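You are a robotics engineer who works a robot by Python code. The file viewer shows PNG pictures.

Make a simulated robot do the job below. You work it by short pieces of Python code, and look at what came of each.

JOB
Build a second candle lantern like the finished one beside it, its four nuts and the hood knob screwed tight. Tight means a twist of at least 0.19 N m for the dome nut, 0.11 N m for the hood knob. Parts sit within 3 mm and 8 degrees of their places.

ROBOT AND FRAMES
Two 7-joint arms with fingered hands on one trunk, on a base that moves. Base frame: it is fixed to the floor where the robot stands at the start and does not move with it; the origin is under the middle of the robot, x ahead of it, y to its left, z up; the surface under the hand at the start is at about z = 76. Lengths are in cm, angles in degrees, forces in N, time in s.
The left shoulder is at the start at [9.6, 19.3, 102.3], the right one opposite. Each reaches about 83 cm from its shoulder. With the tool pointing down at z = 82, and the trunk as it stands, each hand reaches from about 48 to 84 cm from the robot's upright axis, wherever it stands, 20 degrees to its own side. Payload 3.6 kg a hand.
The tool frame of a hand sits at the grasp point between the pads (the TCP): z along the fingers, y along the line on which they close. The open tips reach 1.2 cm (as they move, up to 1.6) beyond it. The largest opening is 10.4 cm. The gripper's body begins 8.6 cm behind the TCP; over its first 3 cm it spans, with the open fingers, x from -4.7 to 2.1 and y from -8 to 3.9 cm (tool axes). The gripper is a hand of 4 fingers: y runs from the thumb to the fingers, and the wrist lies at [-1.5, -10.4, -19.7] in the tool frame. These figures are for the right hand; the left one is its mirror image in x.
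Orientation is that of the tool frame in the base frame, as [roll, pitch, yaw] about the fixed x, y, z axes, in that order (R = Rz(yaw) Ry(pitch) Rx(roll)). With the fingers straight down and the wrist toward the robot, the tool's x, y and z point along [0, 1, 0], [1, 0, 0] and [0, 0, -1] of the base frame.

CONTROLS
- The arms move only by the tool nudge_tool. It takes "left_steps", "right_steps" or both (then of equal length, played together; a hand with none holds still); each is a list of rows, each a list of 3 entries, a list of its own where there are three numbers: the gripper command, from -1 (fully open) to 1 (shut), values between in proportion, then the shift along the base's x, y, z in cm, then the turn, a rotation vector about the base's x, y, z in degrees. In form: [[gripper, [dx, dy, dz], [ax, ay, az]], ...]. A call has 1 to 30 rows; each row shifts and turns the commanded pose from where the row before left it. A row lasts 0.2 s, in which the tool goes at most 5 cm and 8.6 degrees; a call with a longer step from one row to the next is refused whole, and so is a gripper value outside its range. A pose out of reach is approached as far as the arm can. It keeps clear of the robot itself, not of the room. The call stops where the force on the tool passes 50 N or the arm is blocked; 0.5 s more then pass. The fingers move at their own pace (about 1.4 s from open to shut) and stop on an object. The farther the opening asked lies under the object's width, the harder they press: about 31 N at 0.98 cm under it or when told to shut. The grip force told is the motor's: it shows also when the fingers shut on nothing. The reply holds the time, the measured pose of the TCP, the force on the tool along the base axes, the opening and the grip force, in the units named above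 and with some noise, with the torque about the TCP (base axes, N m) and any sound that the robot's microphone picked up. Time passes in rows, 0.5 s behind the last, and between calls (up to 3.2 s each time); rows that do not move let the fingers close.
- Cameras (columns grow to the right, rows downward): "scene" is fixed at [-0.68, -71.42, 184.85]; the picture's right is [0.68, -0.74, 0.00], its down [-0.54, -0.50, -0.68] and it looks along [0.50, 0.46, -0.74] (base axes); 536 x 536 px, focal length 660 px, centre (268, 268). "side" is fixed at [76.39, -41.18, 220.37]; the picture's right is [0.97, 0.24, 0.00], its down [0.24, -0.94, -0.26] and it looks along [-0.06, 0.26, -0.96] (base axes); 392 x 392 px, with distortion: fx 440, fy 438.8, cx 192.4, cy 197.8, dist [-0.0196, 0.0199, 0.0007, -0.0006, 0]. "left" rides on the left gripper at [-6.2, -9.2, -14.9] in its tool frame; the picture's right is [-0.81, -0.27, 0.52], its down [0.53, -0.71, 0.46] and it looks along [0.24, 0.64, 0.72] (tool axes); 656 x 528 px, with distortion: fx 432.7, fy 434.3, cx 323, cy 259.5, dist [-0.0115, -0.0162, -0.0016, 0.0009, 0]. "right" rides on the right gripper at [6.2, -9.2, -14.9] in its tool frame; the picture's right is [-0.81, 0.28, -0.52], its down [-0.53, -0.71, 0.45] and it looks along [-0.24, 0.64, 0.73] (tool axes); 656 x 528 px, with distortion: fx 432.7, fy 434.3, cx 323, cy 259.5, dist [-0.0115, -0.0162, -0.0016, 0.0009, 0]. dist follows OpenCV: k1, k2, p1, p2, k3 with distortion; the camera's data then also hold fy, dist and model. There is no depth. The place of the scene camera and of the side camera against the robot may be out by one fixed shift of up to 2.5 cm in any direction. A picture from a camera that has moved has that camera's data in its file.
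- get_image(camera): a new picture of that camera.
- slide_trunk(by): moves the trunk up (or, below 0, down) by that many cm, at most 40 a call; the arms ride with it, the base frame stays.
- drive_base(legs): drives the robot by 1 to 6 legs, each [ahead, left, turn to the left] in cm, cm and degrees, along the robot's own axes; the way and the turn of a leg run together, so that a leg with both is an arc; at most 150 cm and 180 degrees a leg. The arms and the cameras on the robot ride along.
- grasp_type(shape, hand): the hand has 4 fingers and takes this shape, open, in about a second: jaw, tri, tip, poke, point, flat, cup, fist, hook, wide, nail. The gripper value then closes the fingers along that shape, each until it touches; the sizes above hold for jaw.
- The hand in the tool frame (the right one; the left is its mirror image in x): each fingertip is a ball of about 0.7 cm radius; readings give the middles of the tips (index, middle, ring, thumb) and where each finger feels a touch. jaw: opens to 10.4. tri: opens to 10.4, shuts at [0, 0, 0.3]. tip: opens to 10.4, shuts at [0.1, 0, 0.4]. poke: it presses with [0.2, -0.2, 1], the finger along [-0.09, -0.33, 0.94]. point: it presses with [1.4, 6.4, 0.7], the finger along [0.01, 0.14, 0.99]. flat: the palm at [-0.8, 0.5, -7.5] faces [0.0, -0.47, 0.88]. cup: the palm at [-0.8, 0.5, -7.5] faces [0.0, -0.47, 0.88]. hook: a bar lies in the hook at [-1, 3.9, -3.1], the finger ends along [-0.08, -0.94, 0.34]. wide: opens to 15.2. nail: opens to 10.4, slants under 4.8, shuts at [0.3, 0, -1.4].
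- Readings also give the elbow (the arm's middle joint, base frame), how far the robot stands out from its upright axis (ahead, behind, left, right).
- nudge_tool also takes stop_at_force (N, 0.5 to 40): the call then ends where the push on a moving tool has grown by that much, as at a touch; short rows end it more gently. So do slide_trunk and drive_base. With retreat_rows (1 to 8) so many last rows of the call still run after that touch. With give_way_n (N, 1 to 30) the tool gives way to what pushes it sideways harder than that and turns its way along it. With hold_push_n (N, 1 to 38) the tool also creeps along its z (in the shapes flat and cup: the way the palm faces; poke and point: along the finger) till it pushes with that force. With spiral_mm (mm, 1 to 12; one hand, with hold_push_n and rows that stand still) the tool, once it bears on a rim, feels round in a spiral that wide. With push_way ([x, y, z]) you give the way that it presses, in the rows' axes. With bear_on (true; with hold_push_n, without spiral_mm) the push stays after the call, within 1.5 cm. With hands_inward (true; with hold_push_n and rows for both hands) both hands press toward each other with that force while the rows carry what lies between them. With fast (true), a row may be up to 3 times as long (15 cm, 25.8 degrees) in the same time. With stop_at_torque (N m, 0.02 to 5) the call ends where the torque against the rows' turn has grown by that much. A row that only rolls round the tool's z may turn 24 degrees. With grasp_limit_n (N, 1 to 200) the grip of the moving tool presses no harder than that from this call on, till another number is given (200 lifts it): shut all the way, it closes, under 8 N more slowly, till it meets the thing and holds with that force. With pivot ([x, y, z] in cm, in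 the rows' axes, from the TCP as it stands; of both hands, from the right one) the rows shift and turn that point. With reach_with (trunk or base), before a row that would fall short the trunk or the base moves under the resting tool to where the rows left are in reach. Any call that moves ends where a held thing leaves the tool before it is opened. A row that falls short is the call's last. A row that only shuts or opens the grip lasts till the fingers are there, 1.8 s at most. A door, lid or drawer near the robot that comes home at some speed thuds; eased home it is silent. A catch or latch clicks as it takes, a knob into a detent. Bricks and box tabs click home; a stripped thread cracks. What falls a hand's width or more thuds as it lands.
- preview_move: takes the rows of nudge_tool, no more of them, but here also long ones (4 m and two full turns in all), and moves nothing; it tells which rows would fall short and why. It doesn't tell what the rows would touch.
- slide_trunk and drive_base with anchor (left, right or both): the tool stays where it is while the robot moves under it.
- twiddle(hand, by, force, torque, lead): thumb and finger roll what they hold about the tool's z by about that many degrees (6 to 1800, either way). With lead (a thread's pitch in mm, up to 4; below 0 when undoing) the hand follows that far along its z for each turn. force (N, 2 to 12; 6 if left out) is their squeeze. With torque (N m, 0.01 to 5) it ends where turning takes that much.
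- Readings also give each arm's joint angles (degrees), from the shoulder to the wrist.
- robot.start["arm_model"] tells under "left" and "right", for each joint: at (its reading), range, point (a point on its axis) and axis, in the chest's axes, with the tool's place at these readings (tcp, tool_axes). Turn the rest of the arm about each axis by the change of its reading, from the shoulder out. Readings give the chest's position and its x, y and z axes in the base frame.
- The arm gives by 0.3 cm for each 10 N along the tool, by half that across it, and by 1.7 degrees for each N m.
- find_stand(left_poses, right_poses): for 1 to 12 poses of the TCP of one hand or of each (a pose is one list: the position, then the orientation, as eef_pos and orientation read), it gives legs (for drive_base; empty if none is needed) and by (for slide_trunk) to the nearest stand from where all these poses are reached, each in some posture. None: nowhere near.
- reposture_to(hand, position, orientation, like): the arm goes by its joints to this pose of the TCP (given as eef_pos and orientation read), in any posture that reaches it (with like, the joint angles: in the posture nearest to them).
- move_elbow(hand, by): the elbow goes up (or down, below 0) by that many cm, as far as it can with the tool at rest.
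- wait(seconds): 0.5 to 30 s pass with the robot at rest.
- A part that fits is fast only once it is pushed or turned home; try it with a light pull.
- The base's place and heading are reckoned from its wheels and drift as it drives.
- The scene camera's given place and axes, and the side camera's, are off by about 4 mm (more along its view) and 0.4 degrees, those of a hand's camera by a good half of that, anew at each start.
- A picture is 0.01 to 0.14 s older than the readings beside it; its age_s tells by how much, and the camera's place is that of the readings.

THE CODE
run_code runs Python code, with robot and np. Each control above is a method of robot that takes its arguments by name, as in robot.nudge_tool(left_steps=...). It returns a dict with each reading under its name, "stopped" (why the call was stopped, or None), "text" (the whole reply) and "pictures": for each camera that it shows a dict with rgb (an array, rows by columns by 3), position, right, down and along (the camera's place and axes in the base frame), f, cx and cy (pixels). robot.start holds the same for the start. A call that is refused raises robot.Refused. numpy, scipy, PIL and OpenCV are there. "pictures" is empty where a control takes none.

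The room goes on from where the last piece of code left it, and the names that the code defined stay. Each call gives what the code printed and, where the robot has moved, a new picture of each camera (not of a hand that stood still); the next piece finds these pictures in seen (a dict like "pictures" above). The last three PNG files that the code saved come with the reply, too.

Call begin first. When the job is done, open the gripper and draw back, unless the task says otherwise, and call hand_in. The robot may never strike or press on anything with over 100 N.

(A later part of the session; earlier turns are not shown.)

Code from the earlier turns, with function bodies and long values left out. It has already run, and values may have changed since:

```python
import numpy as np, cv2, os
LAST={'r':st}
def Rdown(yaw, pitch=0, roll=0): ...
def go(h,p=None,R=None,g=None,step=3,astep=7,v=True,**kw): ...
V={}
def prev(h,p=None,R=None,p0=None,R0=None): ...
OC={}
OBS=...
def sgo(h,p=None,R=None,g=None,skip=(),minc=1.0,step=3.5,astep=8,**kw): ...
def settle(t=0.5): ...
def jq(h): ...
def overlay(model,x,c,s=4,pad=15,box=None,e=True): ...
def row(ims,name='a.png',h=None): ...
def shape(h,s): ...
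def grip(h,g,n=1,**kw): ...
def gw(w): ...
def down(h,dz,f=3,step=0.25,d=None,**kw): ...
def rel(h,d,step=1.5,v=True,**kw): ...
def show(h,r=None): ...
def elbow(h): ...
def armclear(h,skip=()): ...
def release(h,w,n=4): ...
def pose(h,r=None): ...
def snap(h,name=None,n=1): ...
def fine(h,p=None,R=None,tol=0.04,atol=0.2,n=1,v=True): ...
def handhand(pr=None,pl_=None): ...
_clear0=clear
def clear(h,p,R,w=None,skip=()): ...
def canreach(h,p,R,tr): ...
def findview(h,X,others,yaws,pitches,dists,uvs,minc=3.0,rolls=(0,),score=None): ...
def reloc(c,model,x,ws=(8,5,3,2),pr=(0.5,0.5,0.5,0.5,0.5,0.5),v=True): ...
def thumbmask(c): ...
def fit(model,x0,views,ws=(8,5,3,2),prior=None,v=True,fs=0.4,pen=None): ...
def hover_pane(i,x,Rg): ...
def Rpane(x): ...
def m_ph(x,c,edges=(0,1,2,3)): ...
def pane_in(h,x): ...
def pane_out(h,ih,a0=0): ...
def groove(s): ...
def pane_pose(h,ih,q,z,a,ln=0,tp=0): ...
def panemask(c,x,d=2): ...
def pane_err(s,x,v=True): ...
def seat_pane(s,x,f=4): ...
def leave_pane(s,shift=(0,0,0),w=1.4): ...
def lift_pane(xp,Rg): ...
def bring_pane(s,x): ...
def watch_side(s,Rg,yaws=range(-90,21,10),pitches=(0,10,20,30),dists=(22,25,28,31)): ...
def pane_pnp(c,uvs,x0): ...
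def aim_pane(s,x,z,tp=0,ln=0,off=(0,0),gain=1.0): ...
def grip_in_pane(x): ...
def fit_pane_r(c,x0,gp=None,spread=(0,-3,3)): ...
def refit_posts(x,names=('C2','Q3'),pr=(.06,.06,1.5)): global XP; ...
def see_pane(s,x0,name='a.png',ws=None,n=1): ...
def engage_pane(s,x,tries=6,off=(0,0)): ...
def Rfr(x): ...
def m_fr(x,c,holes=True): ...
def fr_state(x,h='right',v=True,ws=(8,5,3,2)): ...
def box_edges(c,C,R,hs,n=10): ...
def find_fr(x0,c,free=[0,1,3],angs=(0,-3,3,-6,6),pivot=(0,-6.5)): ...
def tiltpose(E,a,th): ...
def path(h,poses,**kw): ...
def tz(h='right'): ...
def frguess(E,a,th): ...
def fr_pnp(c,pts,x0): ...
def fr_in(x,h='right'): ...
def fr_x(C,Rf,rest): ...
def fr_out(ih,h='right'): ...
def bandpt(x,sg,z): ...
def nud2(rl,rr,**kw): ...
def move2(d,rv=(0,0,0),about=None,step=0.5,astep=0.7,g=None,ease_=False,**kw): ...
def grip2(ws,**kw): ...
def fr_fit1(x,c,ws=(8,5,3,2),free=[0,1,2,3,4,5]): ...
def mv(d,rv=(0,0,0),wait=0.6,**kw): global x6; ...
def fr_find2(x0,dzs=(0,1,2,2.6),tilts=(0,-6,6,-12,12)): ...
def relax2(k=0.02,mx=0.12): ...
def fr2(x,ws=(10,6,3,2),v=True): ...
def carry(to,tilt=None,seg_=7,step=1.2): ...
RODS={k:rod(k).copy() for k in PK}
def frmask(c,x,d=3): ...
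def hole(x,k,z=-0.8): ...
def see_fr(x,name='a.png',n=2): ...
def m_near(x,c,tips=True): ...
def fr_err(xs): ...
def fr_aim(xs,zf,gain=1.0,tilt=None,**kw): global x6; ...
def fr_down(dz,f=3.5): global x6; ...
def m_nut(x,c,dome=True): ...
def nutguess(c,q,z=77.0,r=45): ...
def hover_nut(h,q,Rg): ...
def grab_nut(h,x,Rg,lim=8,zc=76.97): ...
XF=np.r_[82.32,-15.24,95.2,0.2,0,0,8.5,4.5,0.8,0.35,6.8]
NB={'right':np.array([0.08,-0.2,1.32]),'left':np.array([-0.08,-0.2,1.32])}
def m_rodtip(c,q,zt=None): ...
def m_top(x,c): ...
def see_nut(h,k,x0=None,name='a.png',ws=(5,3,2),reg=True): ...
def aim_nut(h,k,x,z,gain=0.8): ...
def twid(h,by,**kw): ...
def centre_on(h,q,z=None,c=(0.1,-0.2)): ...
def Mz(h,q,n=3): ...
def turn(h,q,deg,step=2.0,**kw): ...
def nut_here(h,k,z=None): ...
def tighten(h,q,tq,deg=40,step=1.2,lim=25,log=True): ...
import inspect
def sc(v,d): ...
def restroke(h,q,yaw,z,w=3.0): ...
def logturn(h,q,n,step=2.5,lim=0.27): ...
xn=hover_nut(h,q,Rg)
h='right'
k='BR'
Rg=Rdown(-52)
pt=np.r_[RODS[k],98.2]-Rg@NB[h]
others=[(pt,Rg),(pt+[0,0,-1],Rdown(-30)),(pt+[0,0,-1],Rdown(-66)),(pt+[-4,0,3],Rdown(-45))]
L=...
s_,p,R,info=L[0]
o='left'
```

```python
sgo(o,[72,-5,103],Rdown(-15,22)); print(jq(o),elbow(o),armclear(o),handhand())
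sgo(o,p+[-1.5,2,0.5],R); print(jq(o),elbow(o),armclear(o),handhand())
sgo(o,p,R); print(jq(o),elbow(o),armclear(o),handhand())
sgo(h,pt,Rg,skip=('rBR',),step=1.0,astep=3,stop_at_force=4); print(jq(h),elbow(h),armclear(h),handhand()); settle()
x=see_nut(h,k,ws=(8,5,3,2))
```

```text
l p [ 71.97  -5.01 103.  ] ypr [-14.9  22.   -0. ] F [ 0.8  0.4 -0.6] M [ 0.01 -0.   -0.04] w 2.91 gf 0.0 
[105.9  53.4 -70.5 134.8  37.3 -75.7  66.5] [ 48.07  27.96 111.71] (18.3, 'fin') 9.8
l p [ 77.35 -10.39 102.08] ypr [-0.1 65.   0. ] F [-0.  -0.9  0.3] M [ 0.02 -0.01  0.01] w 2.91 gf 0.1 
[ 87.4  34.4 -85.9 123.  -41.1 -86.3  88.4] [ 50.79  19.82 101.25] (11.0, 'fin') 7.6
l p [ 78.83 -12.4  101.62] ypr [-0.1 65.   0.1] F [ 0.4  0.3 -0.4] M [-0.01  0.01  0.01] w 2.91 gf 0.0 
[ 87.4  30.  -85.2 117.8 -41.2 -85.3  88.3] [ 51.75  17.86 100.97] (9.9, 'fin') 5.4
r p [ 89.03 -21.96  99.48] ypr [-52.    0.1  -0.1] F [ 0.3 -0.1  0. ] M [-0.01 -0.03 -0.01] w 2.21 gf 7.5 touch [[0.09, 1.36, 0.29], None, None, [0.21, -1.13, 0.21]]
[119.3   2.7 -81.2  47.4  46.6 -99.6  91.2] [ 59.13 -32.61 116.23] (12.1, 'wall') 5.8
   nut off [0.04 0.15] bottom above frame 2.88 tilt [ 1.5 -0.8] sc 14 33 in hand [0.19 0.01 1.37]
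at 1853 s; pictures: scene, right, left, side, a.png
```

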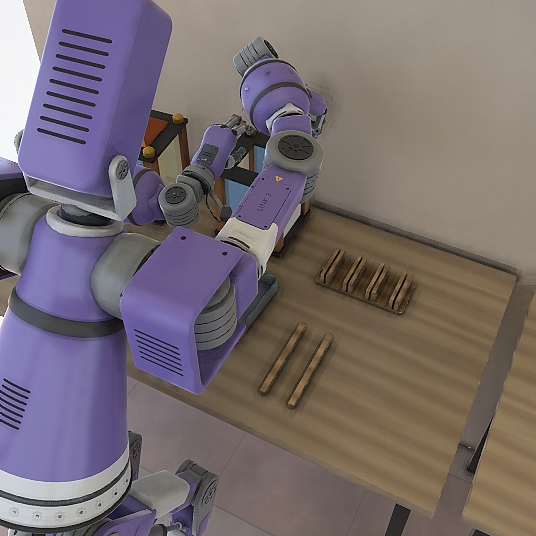

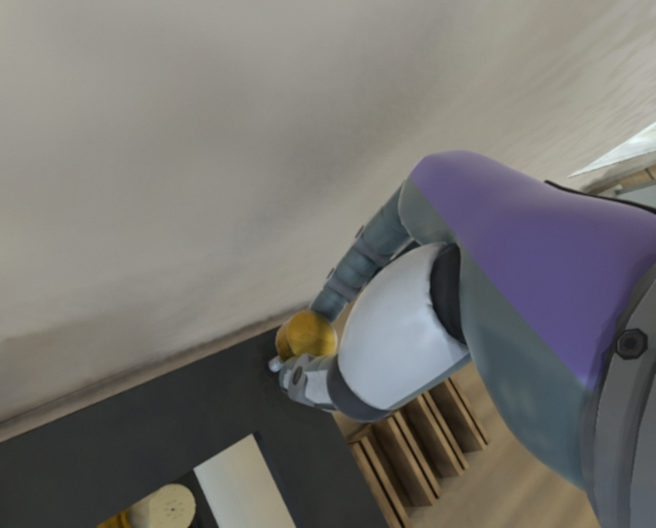

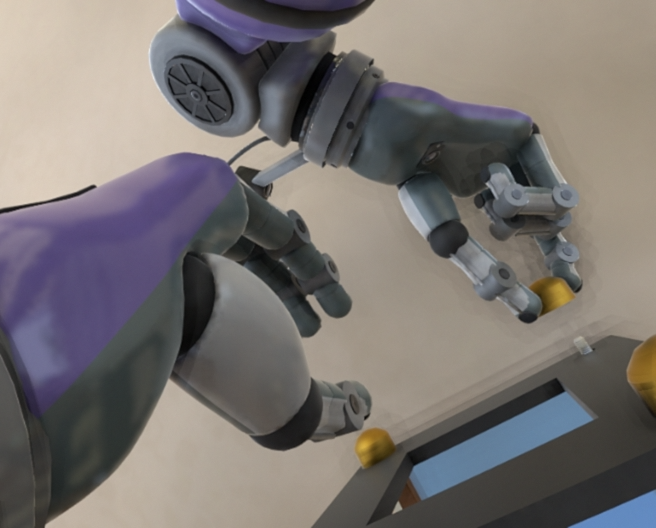

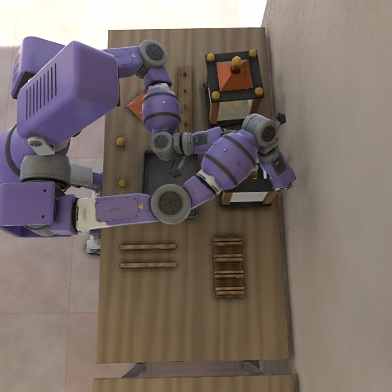

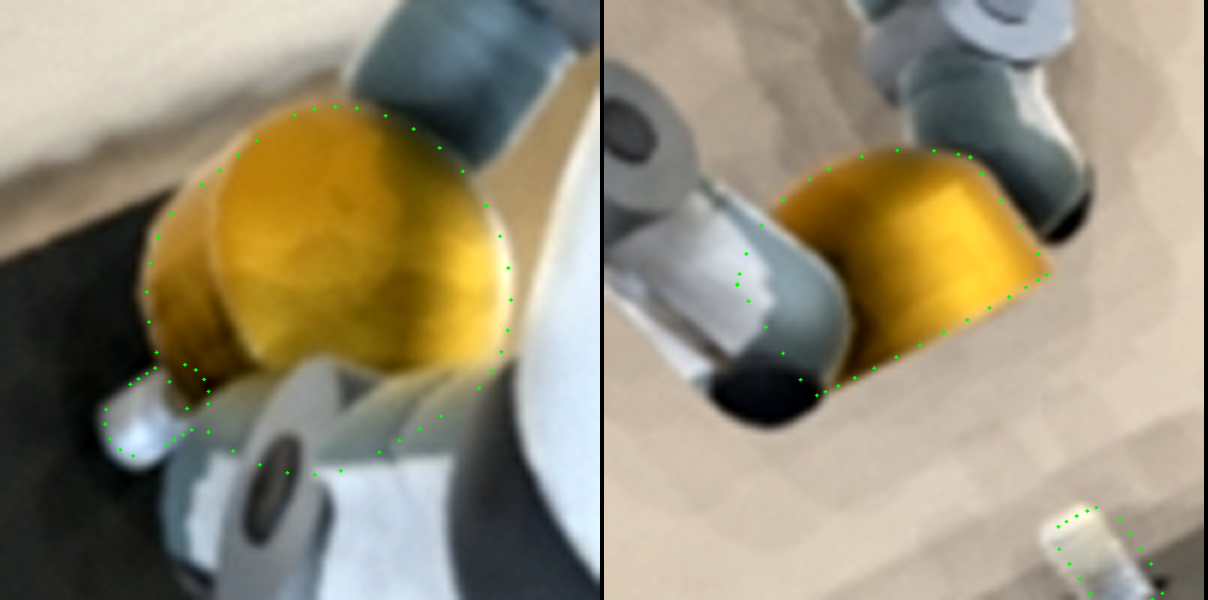

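```python
mr=lambda y,c:m_rodtip(c,y[:2])
y=fit(mr,RODS[k],['U2','U3'],ws=(4,3,2)); print(y-RODS[k])
row([overlay(mr,y,n,12,14) for n in('U2','U3')],'a.png')
```

```text
fit [ 89.11 -21.88] inliers ['12/15', '9/18'] med 0.7
[-0.03  0.12]
at 1853 s; pictures: a.png
```

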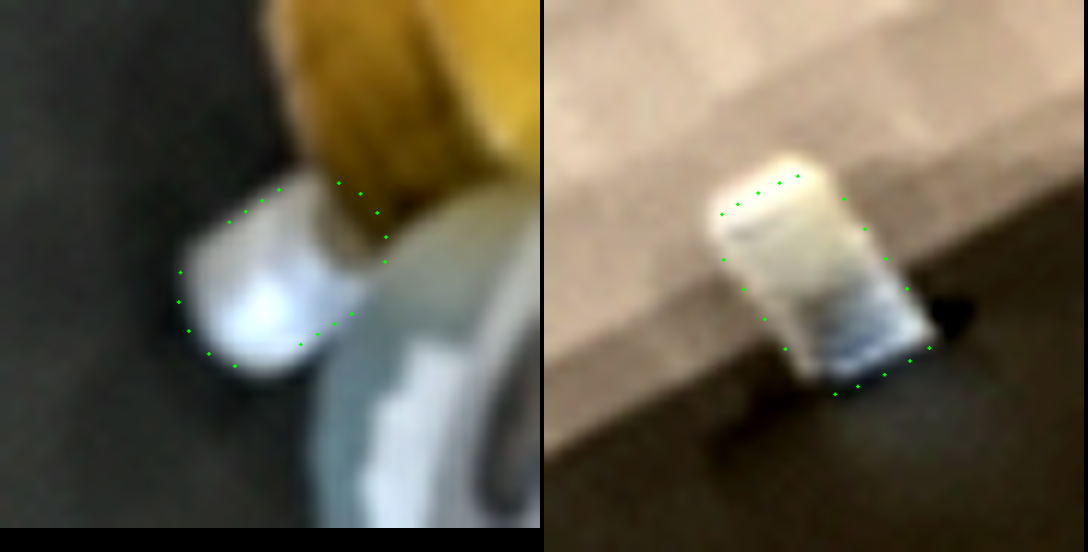

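```python
RODS[k]=y.copy()
x=aim_nut(h,k,x,96.95,0.5); show(h)
x=aim_nut(h,k,x,96.5,0.3); show(h)
```

```text
nut off [-0.03  0.01] bottom above frame 1.79 tilt [ 0.9 -1.6] sc 15 27 in hand [ 0.21 -0.03  1.34]
r p [ 88.92 -22.01  98.33] ypr [-52.1   0.9   0.2] F [ 0.3  0.1 -0.5] M [ 0.01  0.02 -0.01] w 2.25 gf 8.4 touch [[0.09, 1.38, 0.26], None, None, [0.22, -1.16, 0.23]]
   nut off [-0.02  0.01] bottom above frame 1.25 tilt [ 1.1 -0.1] sc 18 24 in hand [ 0.21 -0.04  1.42]
r p [ 88.93 -22.01  97.87] ypr [-52.1   1.5   0.1] F [ 0.  -0.  -0.5] M [-0.03 -0.03 -0.04] w 2.25 gf 8.4 touch [[0.12, 1.35, 0.3], None, None, [0.16, -1.05, 0.21]]
at 1856 s; pictures: scene, right, side, a.png
```

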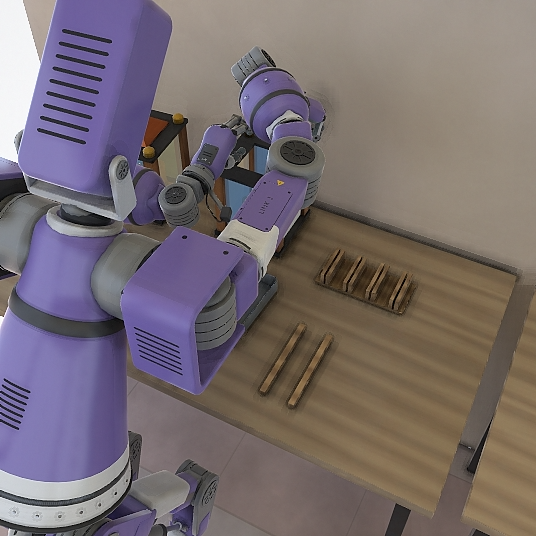

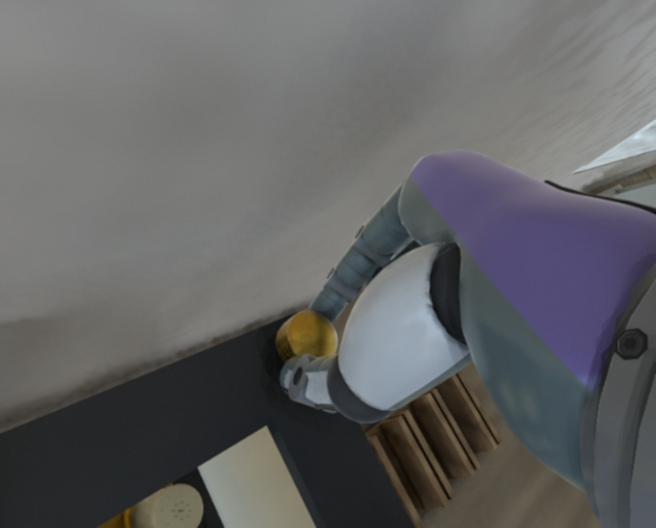

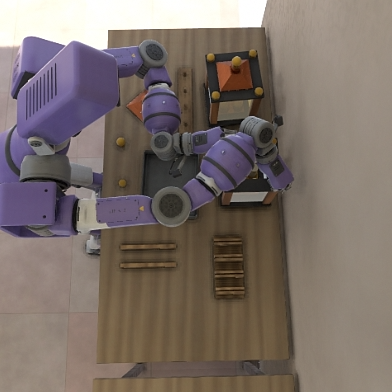

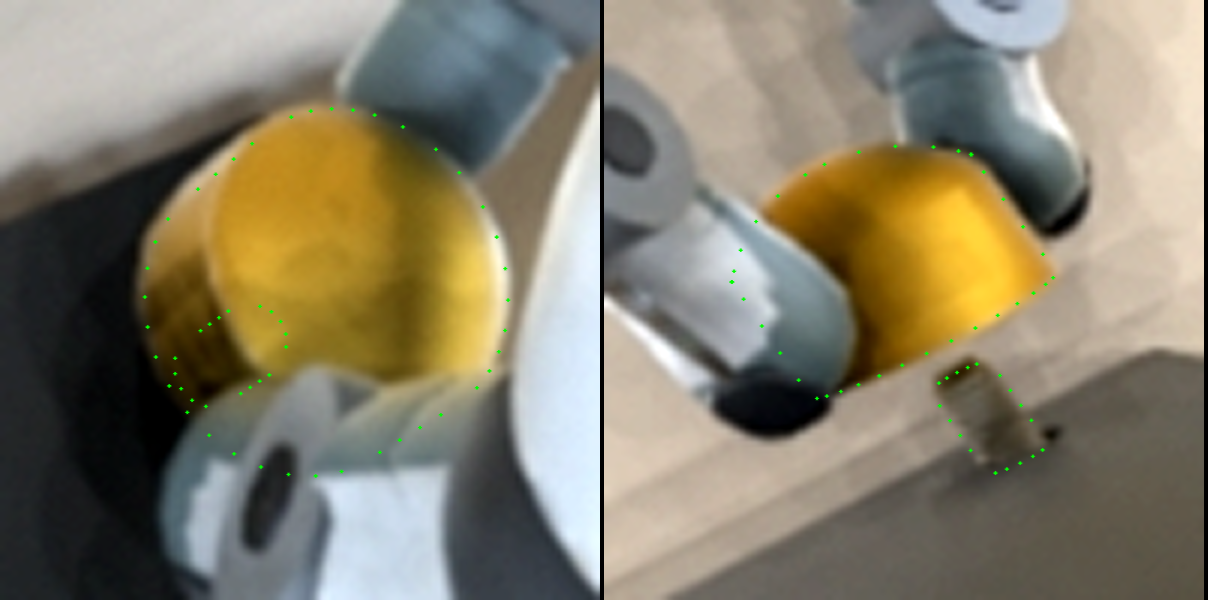

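```python
r=down(h,1.1,2.5,0.08); settle(); x=see_nut(h,k); show(h)
```

```text
>> stopped in row 14 (right hand): the force on the tool changed by as much as was asked; 
r p [ 88.87 -22.07  96.93] ypr [-52.1   1.6   0. ] F [-0.6  0.3  0.4] M [-0.   -0.05  0.04] w 2.29 gf 7.4 touch [[0.02, 1.44, 0.34], None, None, [0.21, -1.16, 0.11]]
   nut off [-0.    0.02] bottom above frame 0.43 tilt [-0.9 -0.3] sc 19 24 in hand [ 0.31 -0.05  1.3 ]
r p [ 88.87 -22.07  96.93] ypr [-52.1   1.6   0. ] F [-0.4  0.1  0.6] M [-0.11 -0.05  0.  ] w 2.29 gf 7.9 touch [[-0.04, 1.4, 0.3], None, None, [0.21, -1.1, 0.13]]
at 1860 s; pictures: scene, right, side, a.png
```

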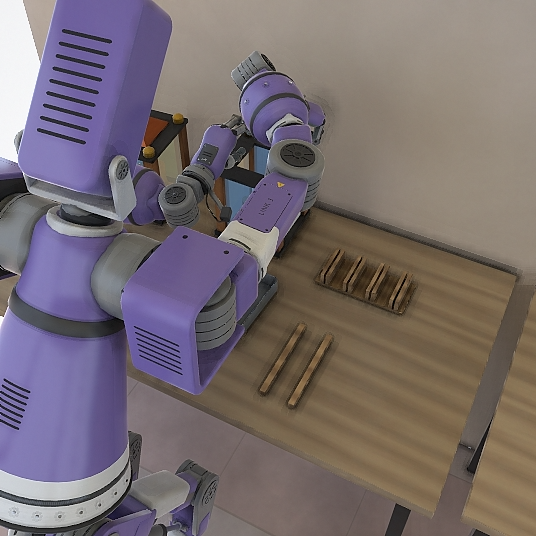

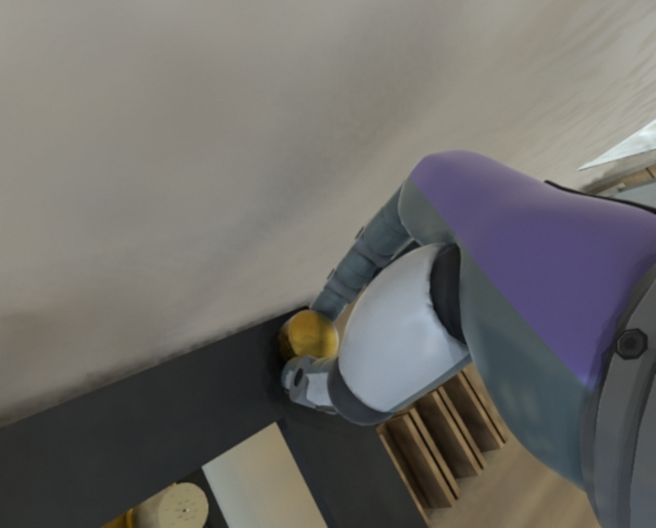

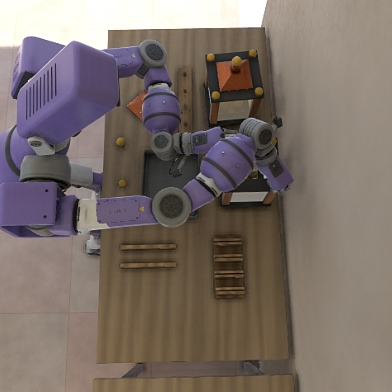

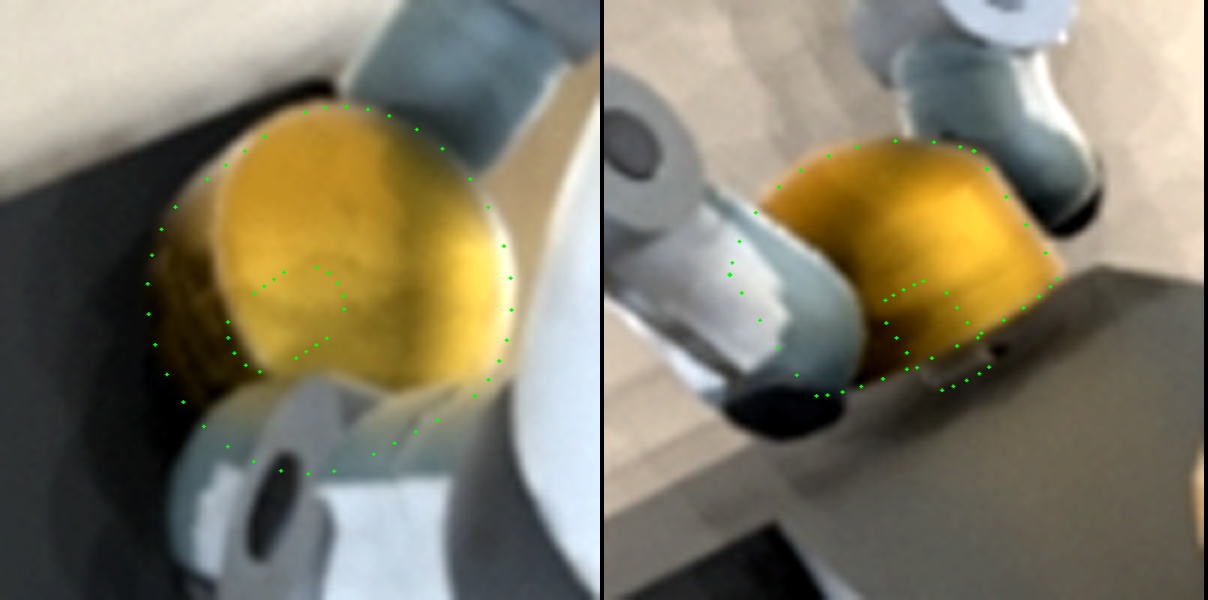

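```python
p,R=pose(h); b=np.array([0.1,0.1,1.35]); B=p+R@b; Ru=Rdown(-52,0.3); fine(h,B-Ru@b,Ru)
r=twid(h,180,force=6,torque=0.05,lead=1.0); settle()
x=see_nut(h,k,np.r_[RODS[k],95.55,0,0]); print(LAST['r']['right_fingertips'])
```

```text
r p [ 88.91 -22.08  96.94] ypr [-52.1   0.3   0.2] F [-1.6  0.6 -1.4] M [-0.08 -0.07 -0.01] w 2.27 gf 8.1 touch [[0.01, 1.36, 0.35], None, None, [0.1, -1.12, 0.02]]
   >> fingers rolled: 179.0 | strokes: 5
r p [ 88.99 -21.99  97.  ] ypr [-52.1   0.1   0.3] F [-1.1 -0.5  0. ] M [-0.01  0.03  0.02] w 2.92 gf 0.0 
   nut off [ 0.03 -0.22] bottom above frame 0.35 tilt [-1.7  0. ] sc 19 20 in hand [0.04 0.18 1.45]
[[0.03, 2.23, 0.38], [-0.81, -0.44, -4.68], [-2.46, -0.67, -5.53], [-0.03, -2.31, 0.36]]
at 1872 s; pictures: scene, right, side, a.png
```

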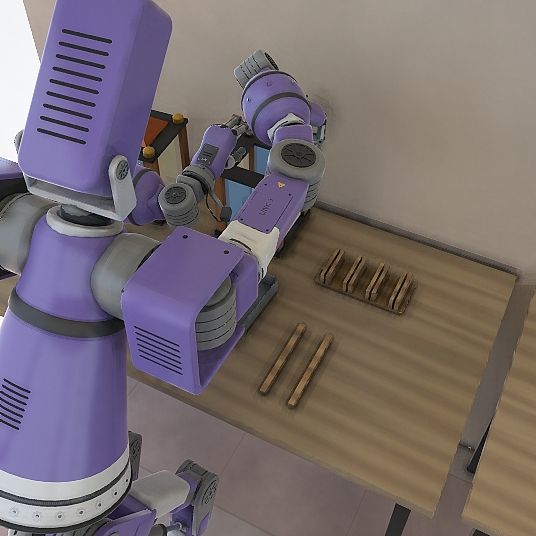

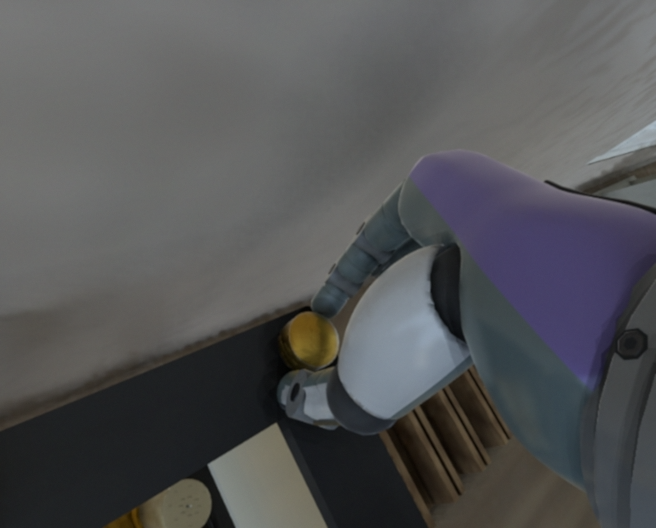

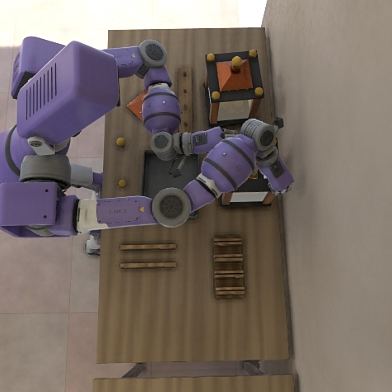

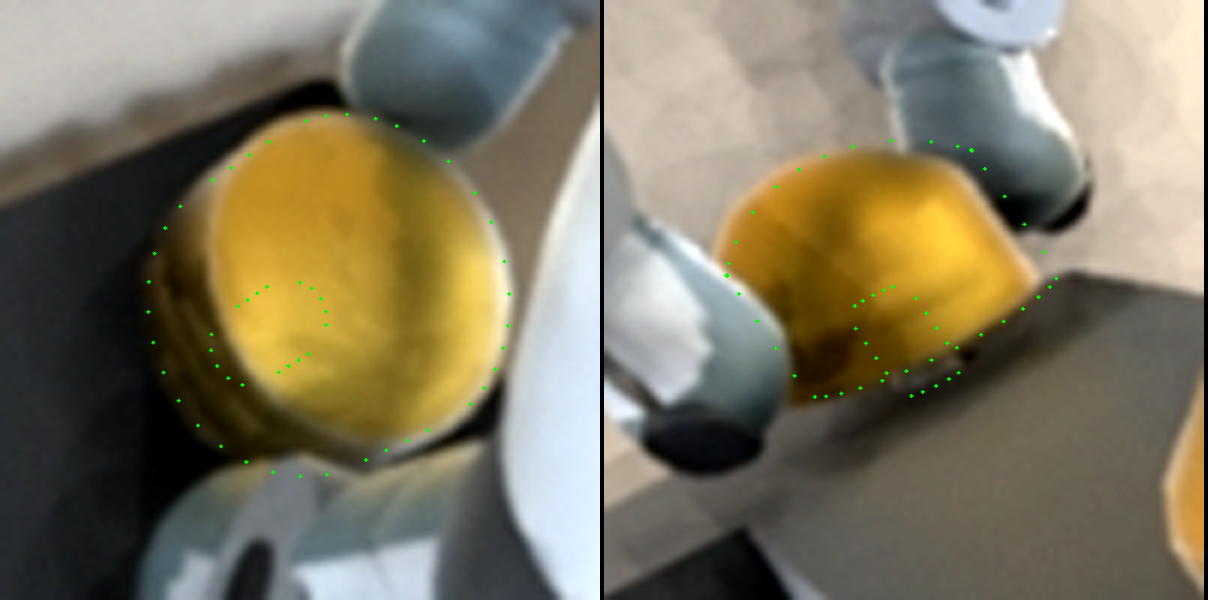

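```python
for i in range(2):
    r=twid(h,360,force=6,torque=0.05,lead=1.0); settle()
    x=see_nut(h,k,np.r_[RODS[k],x[2]-0.1,0,0])
    if 'torque' in r['text'].lower() or r['stopped']: break
```

```text
>> fingers rolled: 360.0 | strokes: 9
r p [ 88.92 -22.01  96.93] ypr [-52.1   0.1   0.3] F [-0.2 -0.1  0. ] M [ 0.    0.   -0.01] w 3.06 gf 0.1 
   nut off [ 0.01 -0.2 ] bottom above frame 0.3 tilt [-1.5  3.4] sc 20 15 in hand [0.11 0.18 1.44]
   >> fingers rolled: 358.0 | strokes: 9
r p [ 88.87 -21.95  96.68] ypr [-52.1   0.1   0.3] F [-0.1 -0.2  0.1] M [-0.   -0.01 -0.01] w 2.85 gf 0.0 
   nut off [-0.01  0.  ] bottom above frame 0.12 tilt [-0.2 -0. ] sc 19 21 in hand [0.22 0.09 1.36]
at 1915 s; pictures: scene, side, a.png
```

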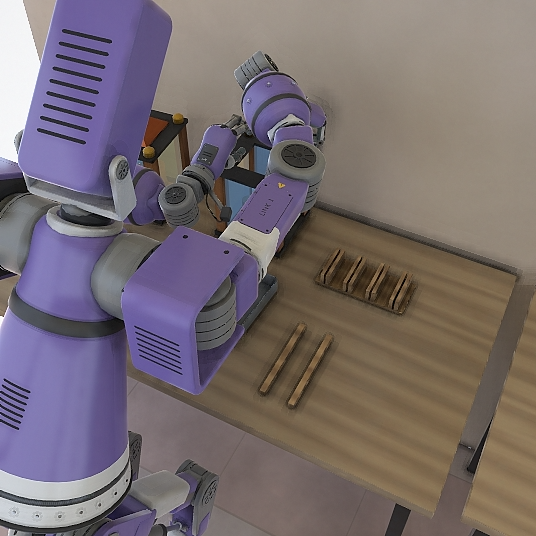

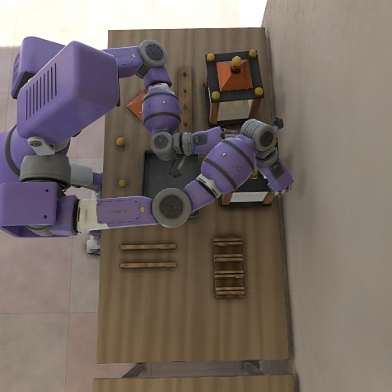

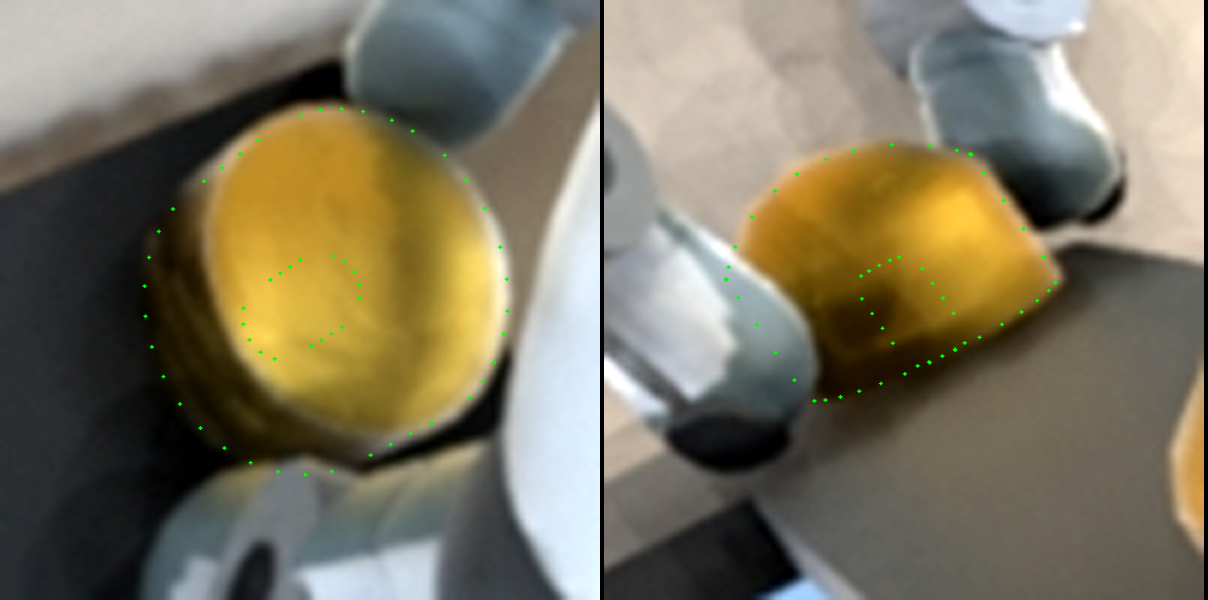

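```python
r=twid(h,420,force=6,torque=0.05); settle(); print(jq(h),clear(h,*pose(h),skip=('rBR','lan')))
x=see_nut(h,k,np.r_[RODS[k],95.25,0,0])
```

```text
>> fingers rolled: 298.0 | strokes: 7 | stopped: the twist at the wrist rose to the torque asked for
r p [ 88.87 -21.94  96.68] ypr [-52.1   0.1   0.3] F [ 0.2 -1.2  0.1] M [0.01 0.02 0.01] w 2.76 gf 0.1 
[116.2   3.7 -81.1  49.4  45.  -98.1  93.4] (2.0, 'wall')
   nut off [-0.   -0.01] bottom above frame 0.03 tilt [ 0.3 -0.6] sc 17 24 in hand [0.21 0.11 1.45]
at 1932 s; pictures: scene, side, a.png
```

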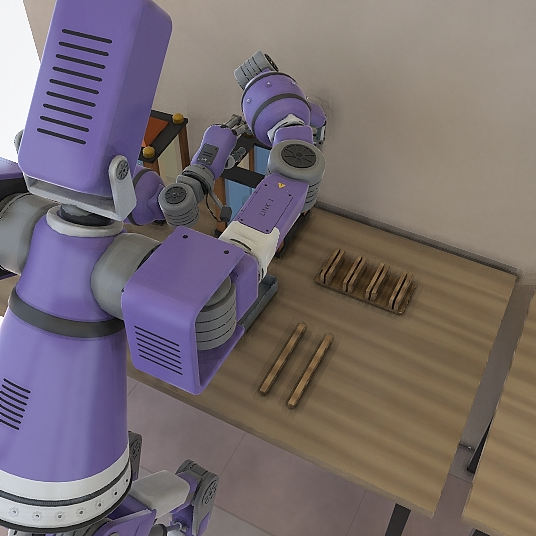

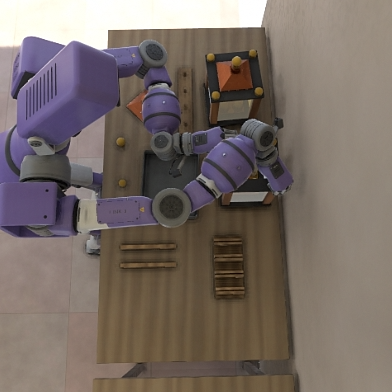

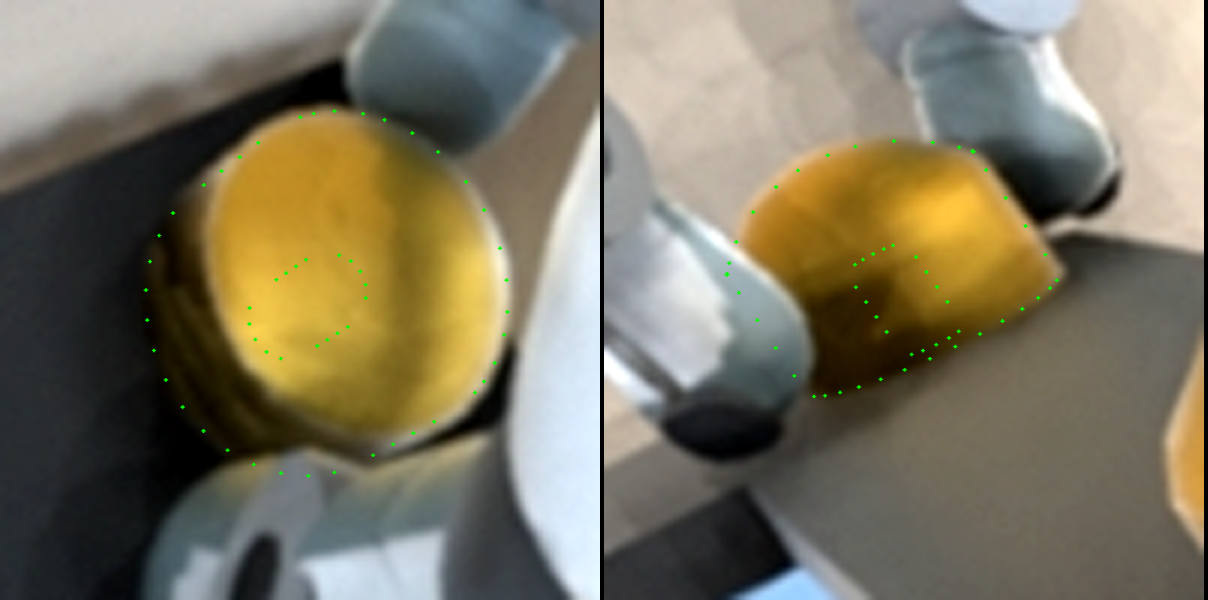

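```python
release(h,3.3); rel(h,[0,0,3],1.0); sgo(h,[84,-26,101.5],Rdown(-50)); print(handhand())
shape(h,'tri'); grip(h,gw(3.2),3); settle(); show(h)
Rg=Rdown(-41); 
sgo(h,np.r_[89.0,-22.0,98.6],Rg,skip=('rBR',),step=1.5,stop_at_force=4,minc=0.5); settle(); qn=nut_here(h,k); print(qn,jq(h))
for y in(-41,-50,-60,-68,-72): print(y,_clear0(h,np.r_[qn,96.65],Rdown(y),1.5,('rBR','lan')),_clear0(h,np.r_[qn,96.65],Rdown(y),3.2,('rBR','lan')),prev(h,np.r_[qn,96.65],Rdown(y))[:22],handhand(pr=(np.r_[qn,96.65],Rdown(y))))
```

```text
r p [ 88.87 -21.94  96.68] ypr [-52.1   0.1   0.3] F [ 0.  -0.3 -0.3] M [ 0.03 -0.01  0.01] w 3.13 gf 0.1 
r p [ 88.79 -21.94  99.73] ypr [-52.1   0.1   0.3] F [0.  0.5 0.5] M [ 0.    0.   -0.01] w 3.13 gf 0.0 
r p [ 83.98 -26.02 101.47] ypr [-49.9   0.1   0. ] F [ 1.3  0.4 -0.3] M [0.01 0.03 0.  ] w 3.13 gf 0.0 
7.9
r p [ 83.98 -26.03 101.44] ypr [-49.9   0.1   0. ] F [-0.1  0.5  0.2] M [0.01 0.02 0.01] w 3.12 gf 0.1 
r p [ 89.   -21.99  98.61] ypr [-41.   -0.1   0. ] F [1.2 0.2 0.6] M [0.   0.01 0.02] w 3.12 gf 0.0 
   nut [ 0.03 -0.06] cam shift [-0.01 -0.11  0.08]
[ 89.13 -22.  ] [116.4   8.5 -79.3  57.3  45.2 -95.2  85. ]
-41 (1.3, 'wall') (0.7, 'wall') every row is in reach
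 4.3
-50 (1.6, 'wall') (1.1, 'wall') every row is in reach
 4.2
-60 (2.0, 'wall') (1.7, 'wall') every row is in reach
 4.1
-68 (1.7, 'wall') (1.7, 'wall') every row is in reach
 4.3
-72 (0.9, 'wall') (0.9, 'wall') every row is in reach
 4.5
at 1943 s; pictures: scene, right, side
```

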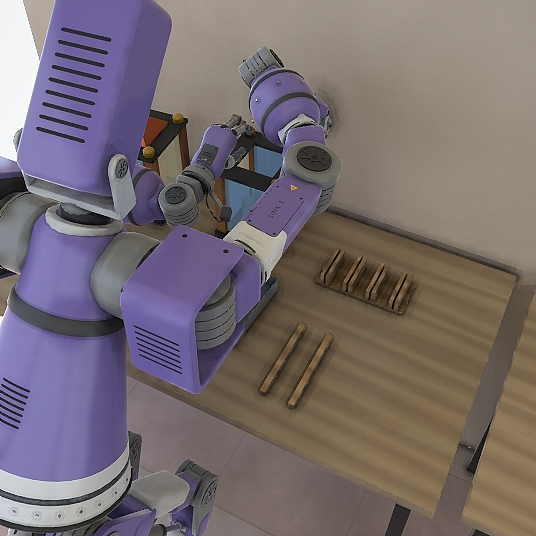

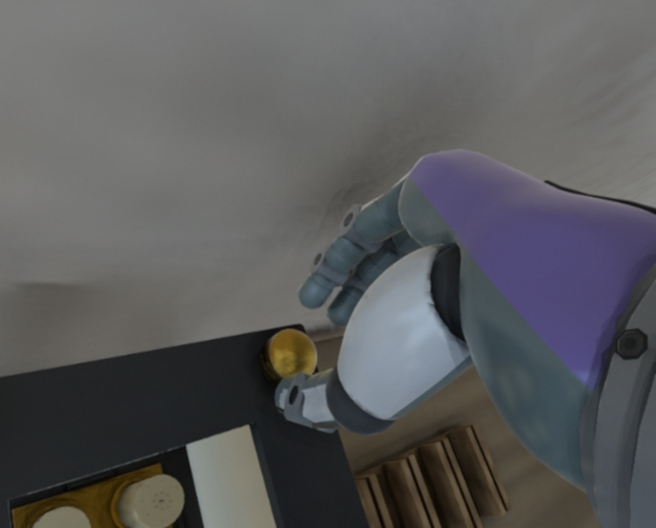

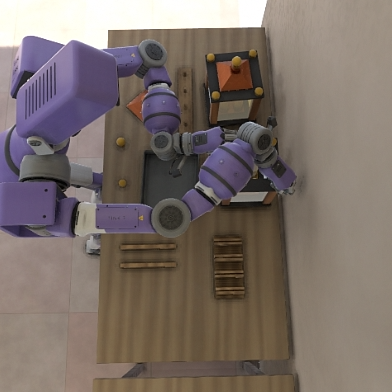

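```python
qn=np.array([89.08,-22.04])
go(h,np.r_[qn,96.62]-Rg@np.array([0,-0.05,0]),Rg,step=0.2,stop_at_force=2.5); settle(); show(h)
r=tighten(h,qn,0.28,deg=28,step=1.2,lim=25); print(r['right_fingertips'])
```

```text
>> stopped in row 10 (right hand): the force on the tool changed by as much as was asked; 
r p [ 89.19 -21.97  96.65] ypr [-40.9  -0.2   0.2] F [0.1 0.3 0.2] M [-0.01  0.03 -0.02] w 3.12 gf 0.0 touch [None, None, None, [0.43, -2.68, 1.22]]
r p [ 89.19 -21.97  96.65] ypr [-40.9  -0.2   0.2] F [ 0.   0.3 -0.2] M [0.03 0.04 0.  ] w 3.22 gf 0.1 
r p [ 89.29 -22.03  96.73] ypr [-40.9  -0.1   0.2] F [ 0.9 -2.5  1.1] M [-0.04 -0.14  0.06] w 1.28 gf 24.6 touch [[0.45, 1.59, 1.21], None, None, None]
turned -28.0 stopped None M0 0.01 0.075 M end [-0.03  0.02  0.07] F [ -5.3 -10.2   1.7]
   held -0.078
r p [ 89.23 -22.94  96.63] ypr [-69.1   0.2  -0.2] F [  0.8 -12.    3.8] M [-0.01  0.03 -0.05] w 0.0 gf 25.1 touch [[0.85, 0.02, 0.3], None, None, None]
[[1.18, 0.52, 0.32], [-0.85, 0.4, 0.3], [-2.56, -0.36, -6.41], [-0.99, 0.21, -0.37]]
at 1960 s; pictures: scene, right, side
```

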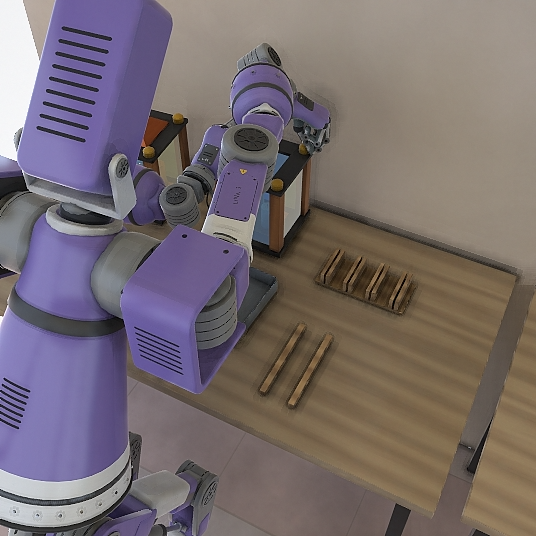

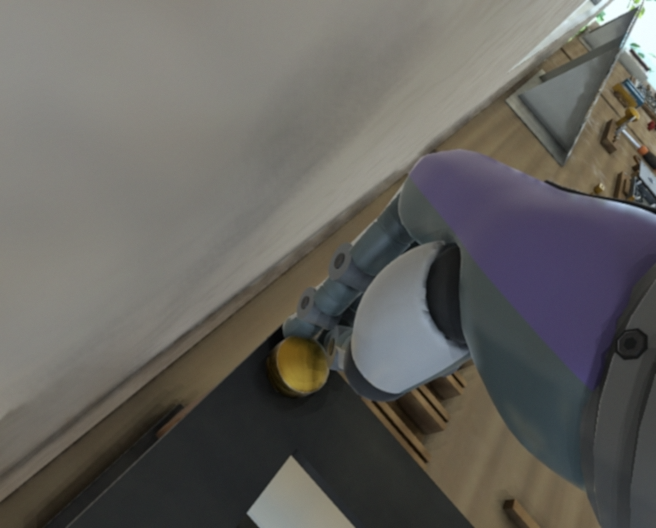

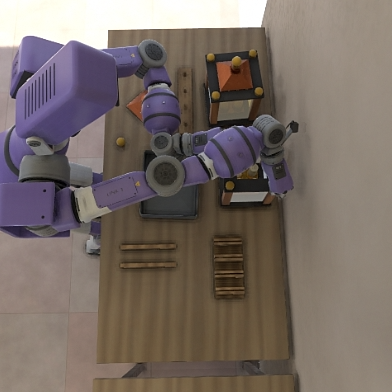

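```python
release(h,3.2,5); rel(h,[0,0,2.2],0.4,stop_at_force=5); settle(); show(h); print(LAST['r']['right_fingertips'])
a=thumbmask(snap('right','U2',2)); b=thumbmask(snap('left','U3',2))
for c in(a,b): reloc(c,m_top,0,ws=(8,5,3,2),pr=(.5,.5,.3,.08,.08,.08))
print(V['U3']['cal'])
row([overlay(m_top,0,c,1,box=[0,0,656,528],e=False) for c in(a,b)],'a.png')
```

```text
r p [ 89.38 -23.38  96.75] ypr [-69.5   0.5  -0.1] F [-2.6 -1.3 -0.5] M [-0.02 -0.    0.06] w 3.12 gf 0.0 touch [None, None, None, [0.44, -2.36, 0.19]]
r p [ 89.14 -22.34  98.85] ypr [-68.6  -0.   -0.4] F [ 0.5 -0.4 -0.1] M [ 0.04 -0.01 -0.01] w 3.19 gf 0.1 
r p [ 89.14 -22.34  98.85] ypr [-68.6  -0.   -0.4] F [ 0.1 -0.2 -0.3] M [ 0.    0.01 -0.03] w 3.19 gf 0.1 
[[0.9, 2.26, 0.32], [-0.79, 2.29, 0.45], [-2.54, -0.65, -5.43], [0.04, -2.42, 0.31]]
reloc [ 0.35 -0.18 -0.27  0.1  -0.06  0.3 ] n 17 med 0.25
reloc [ 0.14 -0.04  0.2  -0.07  0.01  0.05] n 30 med 0.46
[ 0.14 -0.04  0.2  -0.07  0.01  0.05]
at 1967 s; pictures: scene, right, side, a.png
```

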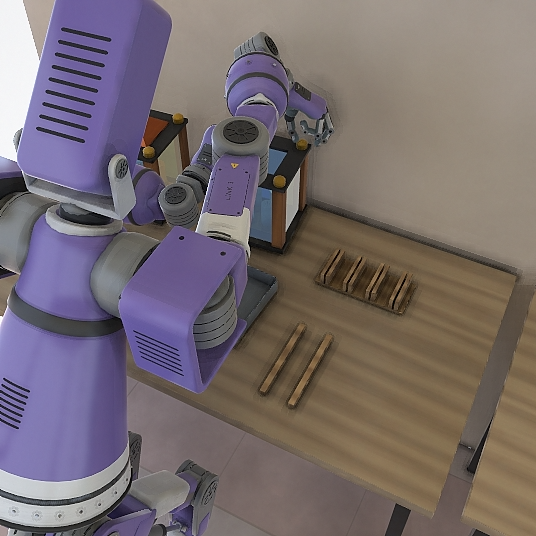

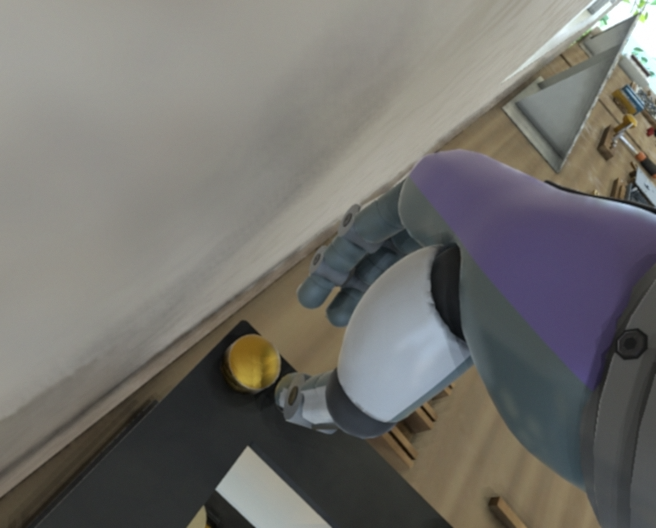

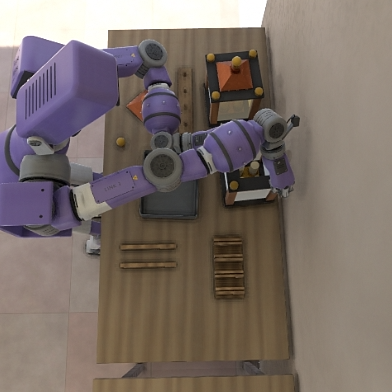

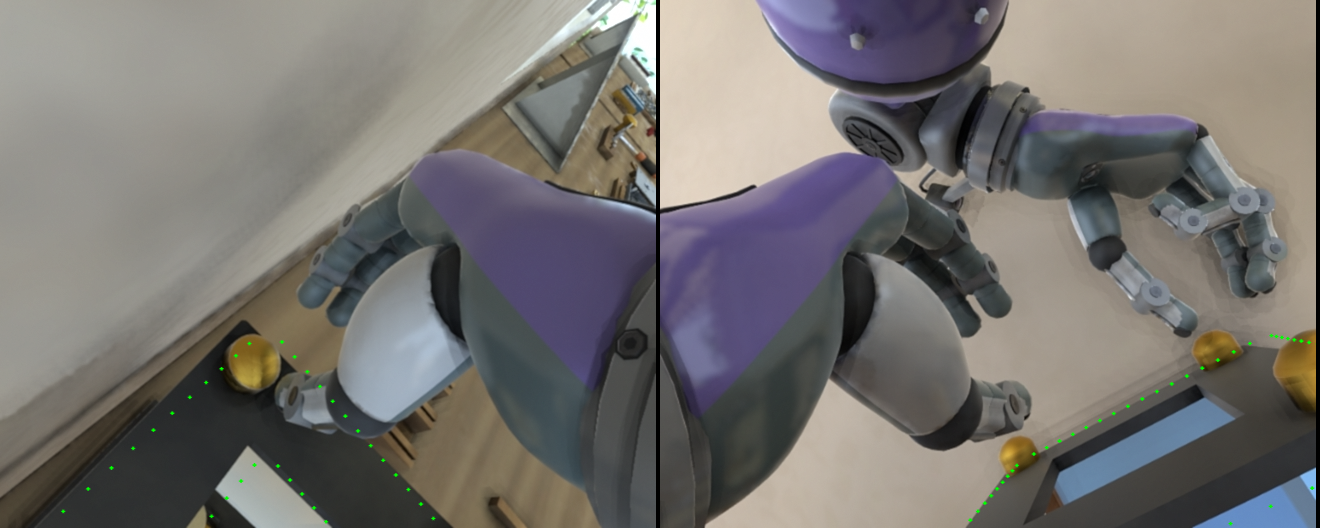

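```python
sgo(h,[85,-25,103],Rdown(-45),step=2); sgo(h,[78,-27,104],Rdown(-10),step=3); settle()
a=thumbmask(snap('right','U2',2))
sgo('left',[73,-5,104],Rdown(-10,30)); sgo('left',[74,-3,104],Rdown(-5,0)); settle(); b=thumbmask(snap('left','U3',2))
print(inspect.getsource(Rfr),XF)
row([overlay(m_top,0,c,1,box=[0,0,656,528],e=False) for c in(a,b)],'a.png')
```

```text
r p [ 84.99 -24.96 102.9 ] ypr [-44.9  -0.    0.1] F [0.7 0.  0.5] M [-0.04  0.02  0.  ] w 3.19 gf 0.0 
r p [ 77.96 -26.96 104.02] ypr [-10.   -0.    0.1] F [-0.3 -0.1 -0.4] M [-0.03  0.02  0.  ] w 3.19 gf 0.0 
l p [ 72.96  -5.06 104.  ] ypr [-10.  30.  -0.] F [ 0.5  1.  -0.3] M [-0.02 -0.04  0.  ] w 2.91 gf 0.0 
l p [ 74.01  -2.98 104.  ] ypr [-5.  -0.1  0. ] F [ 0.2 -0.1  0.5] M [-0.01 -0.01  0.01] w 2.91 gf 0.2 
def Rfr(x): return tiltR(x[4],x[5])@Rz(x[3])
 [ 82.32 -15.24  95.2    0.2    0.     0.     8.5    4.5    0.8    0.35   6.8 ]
at 1974 s; pictures: scene, right, left, side, a.png
```

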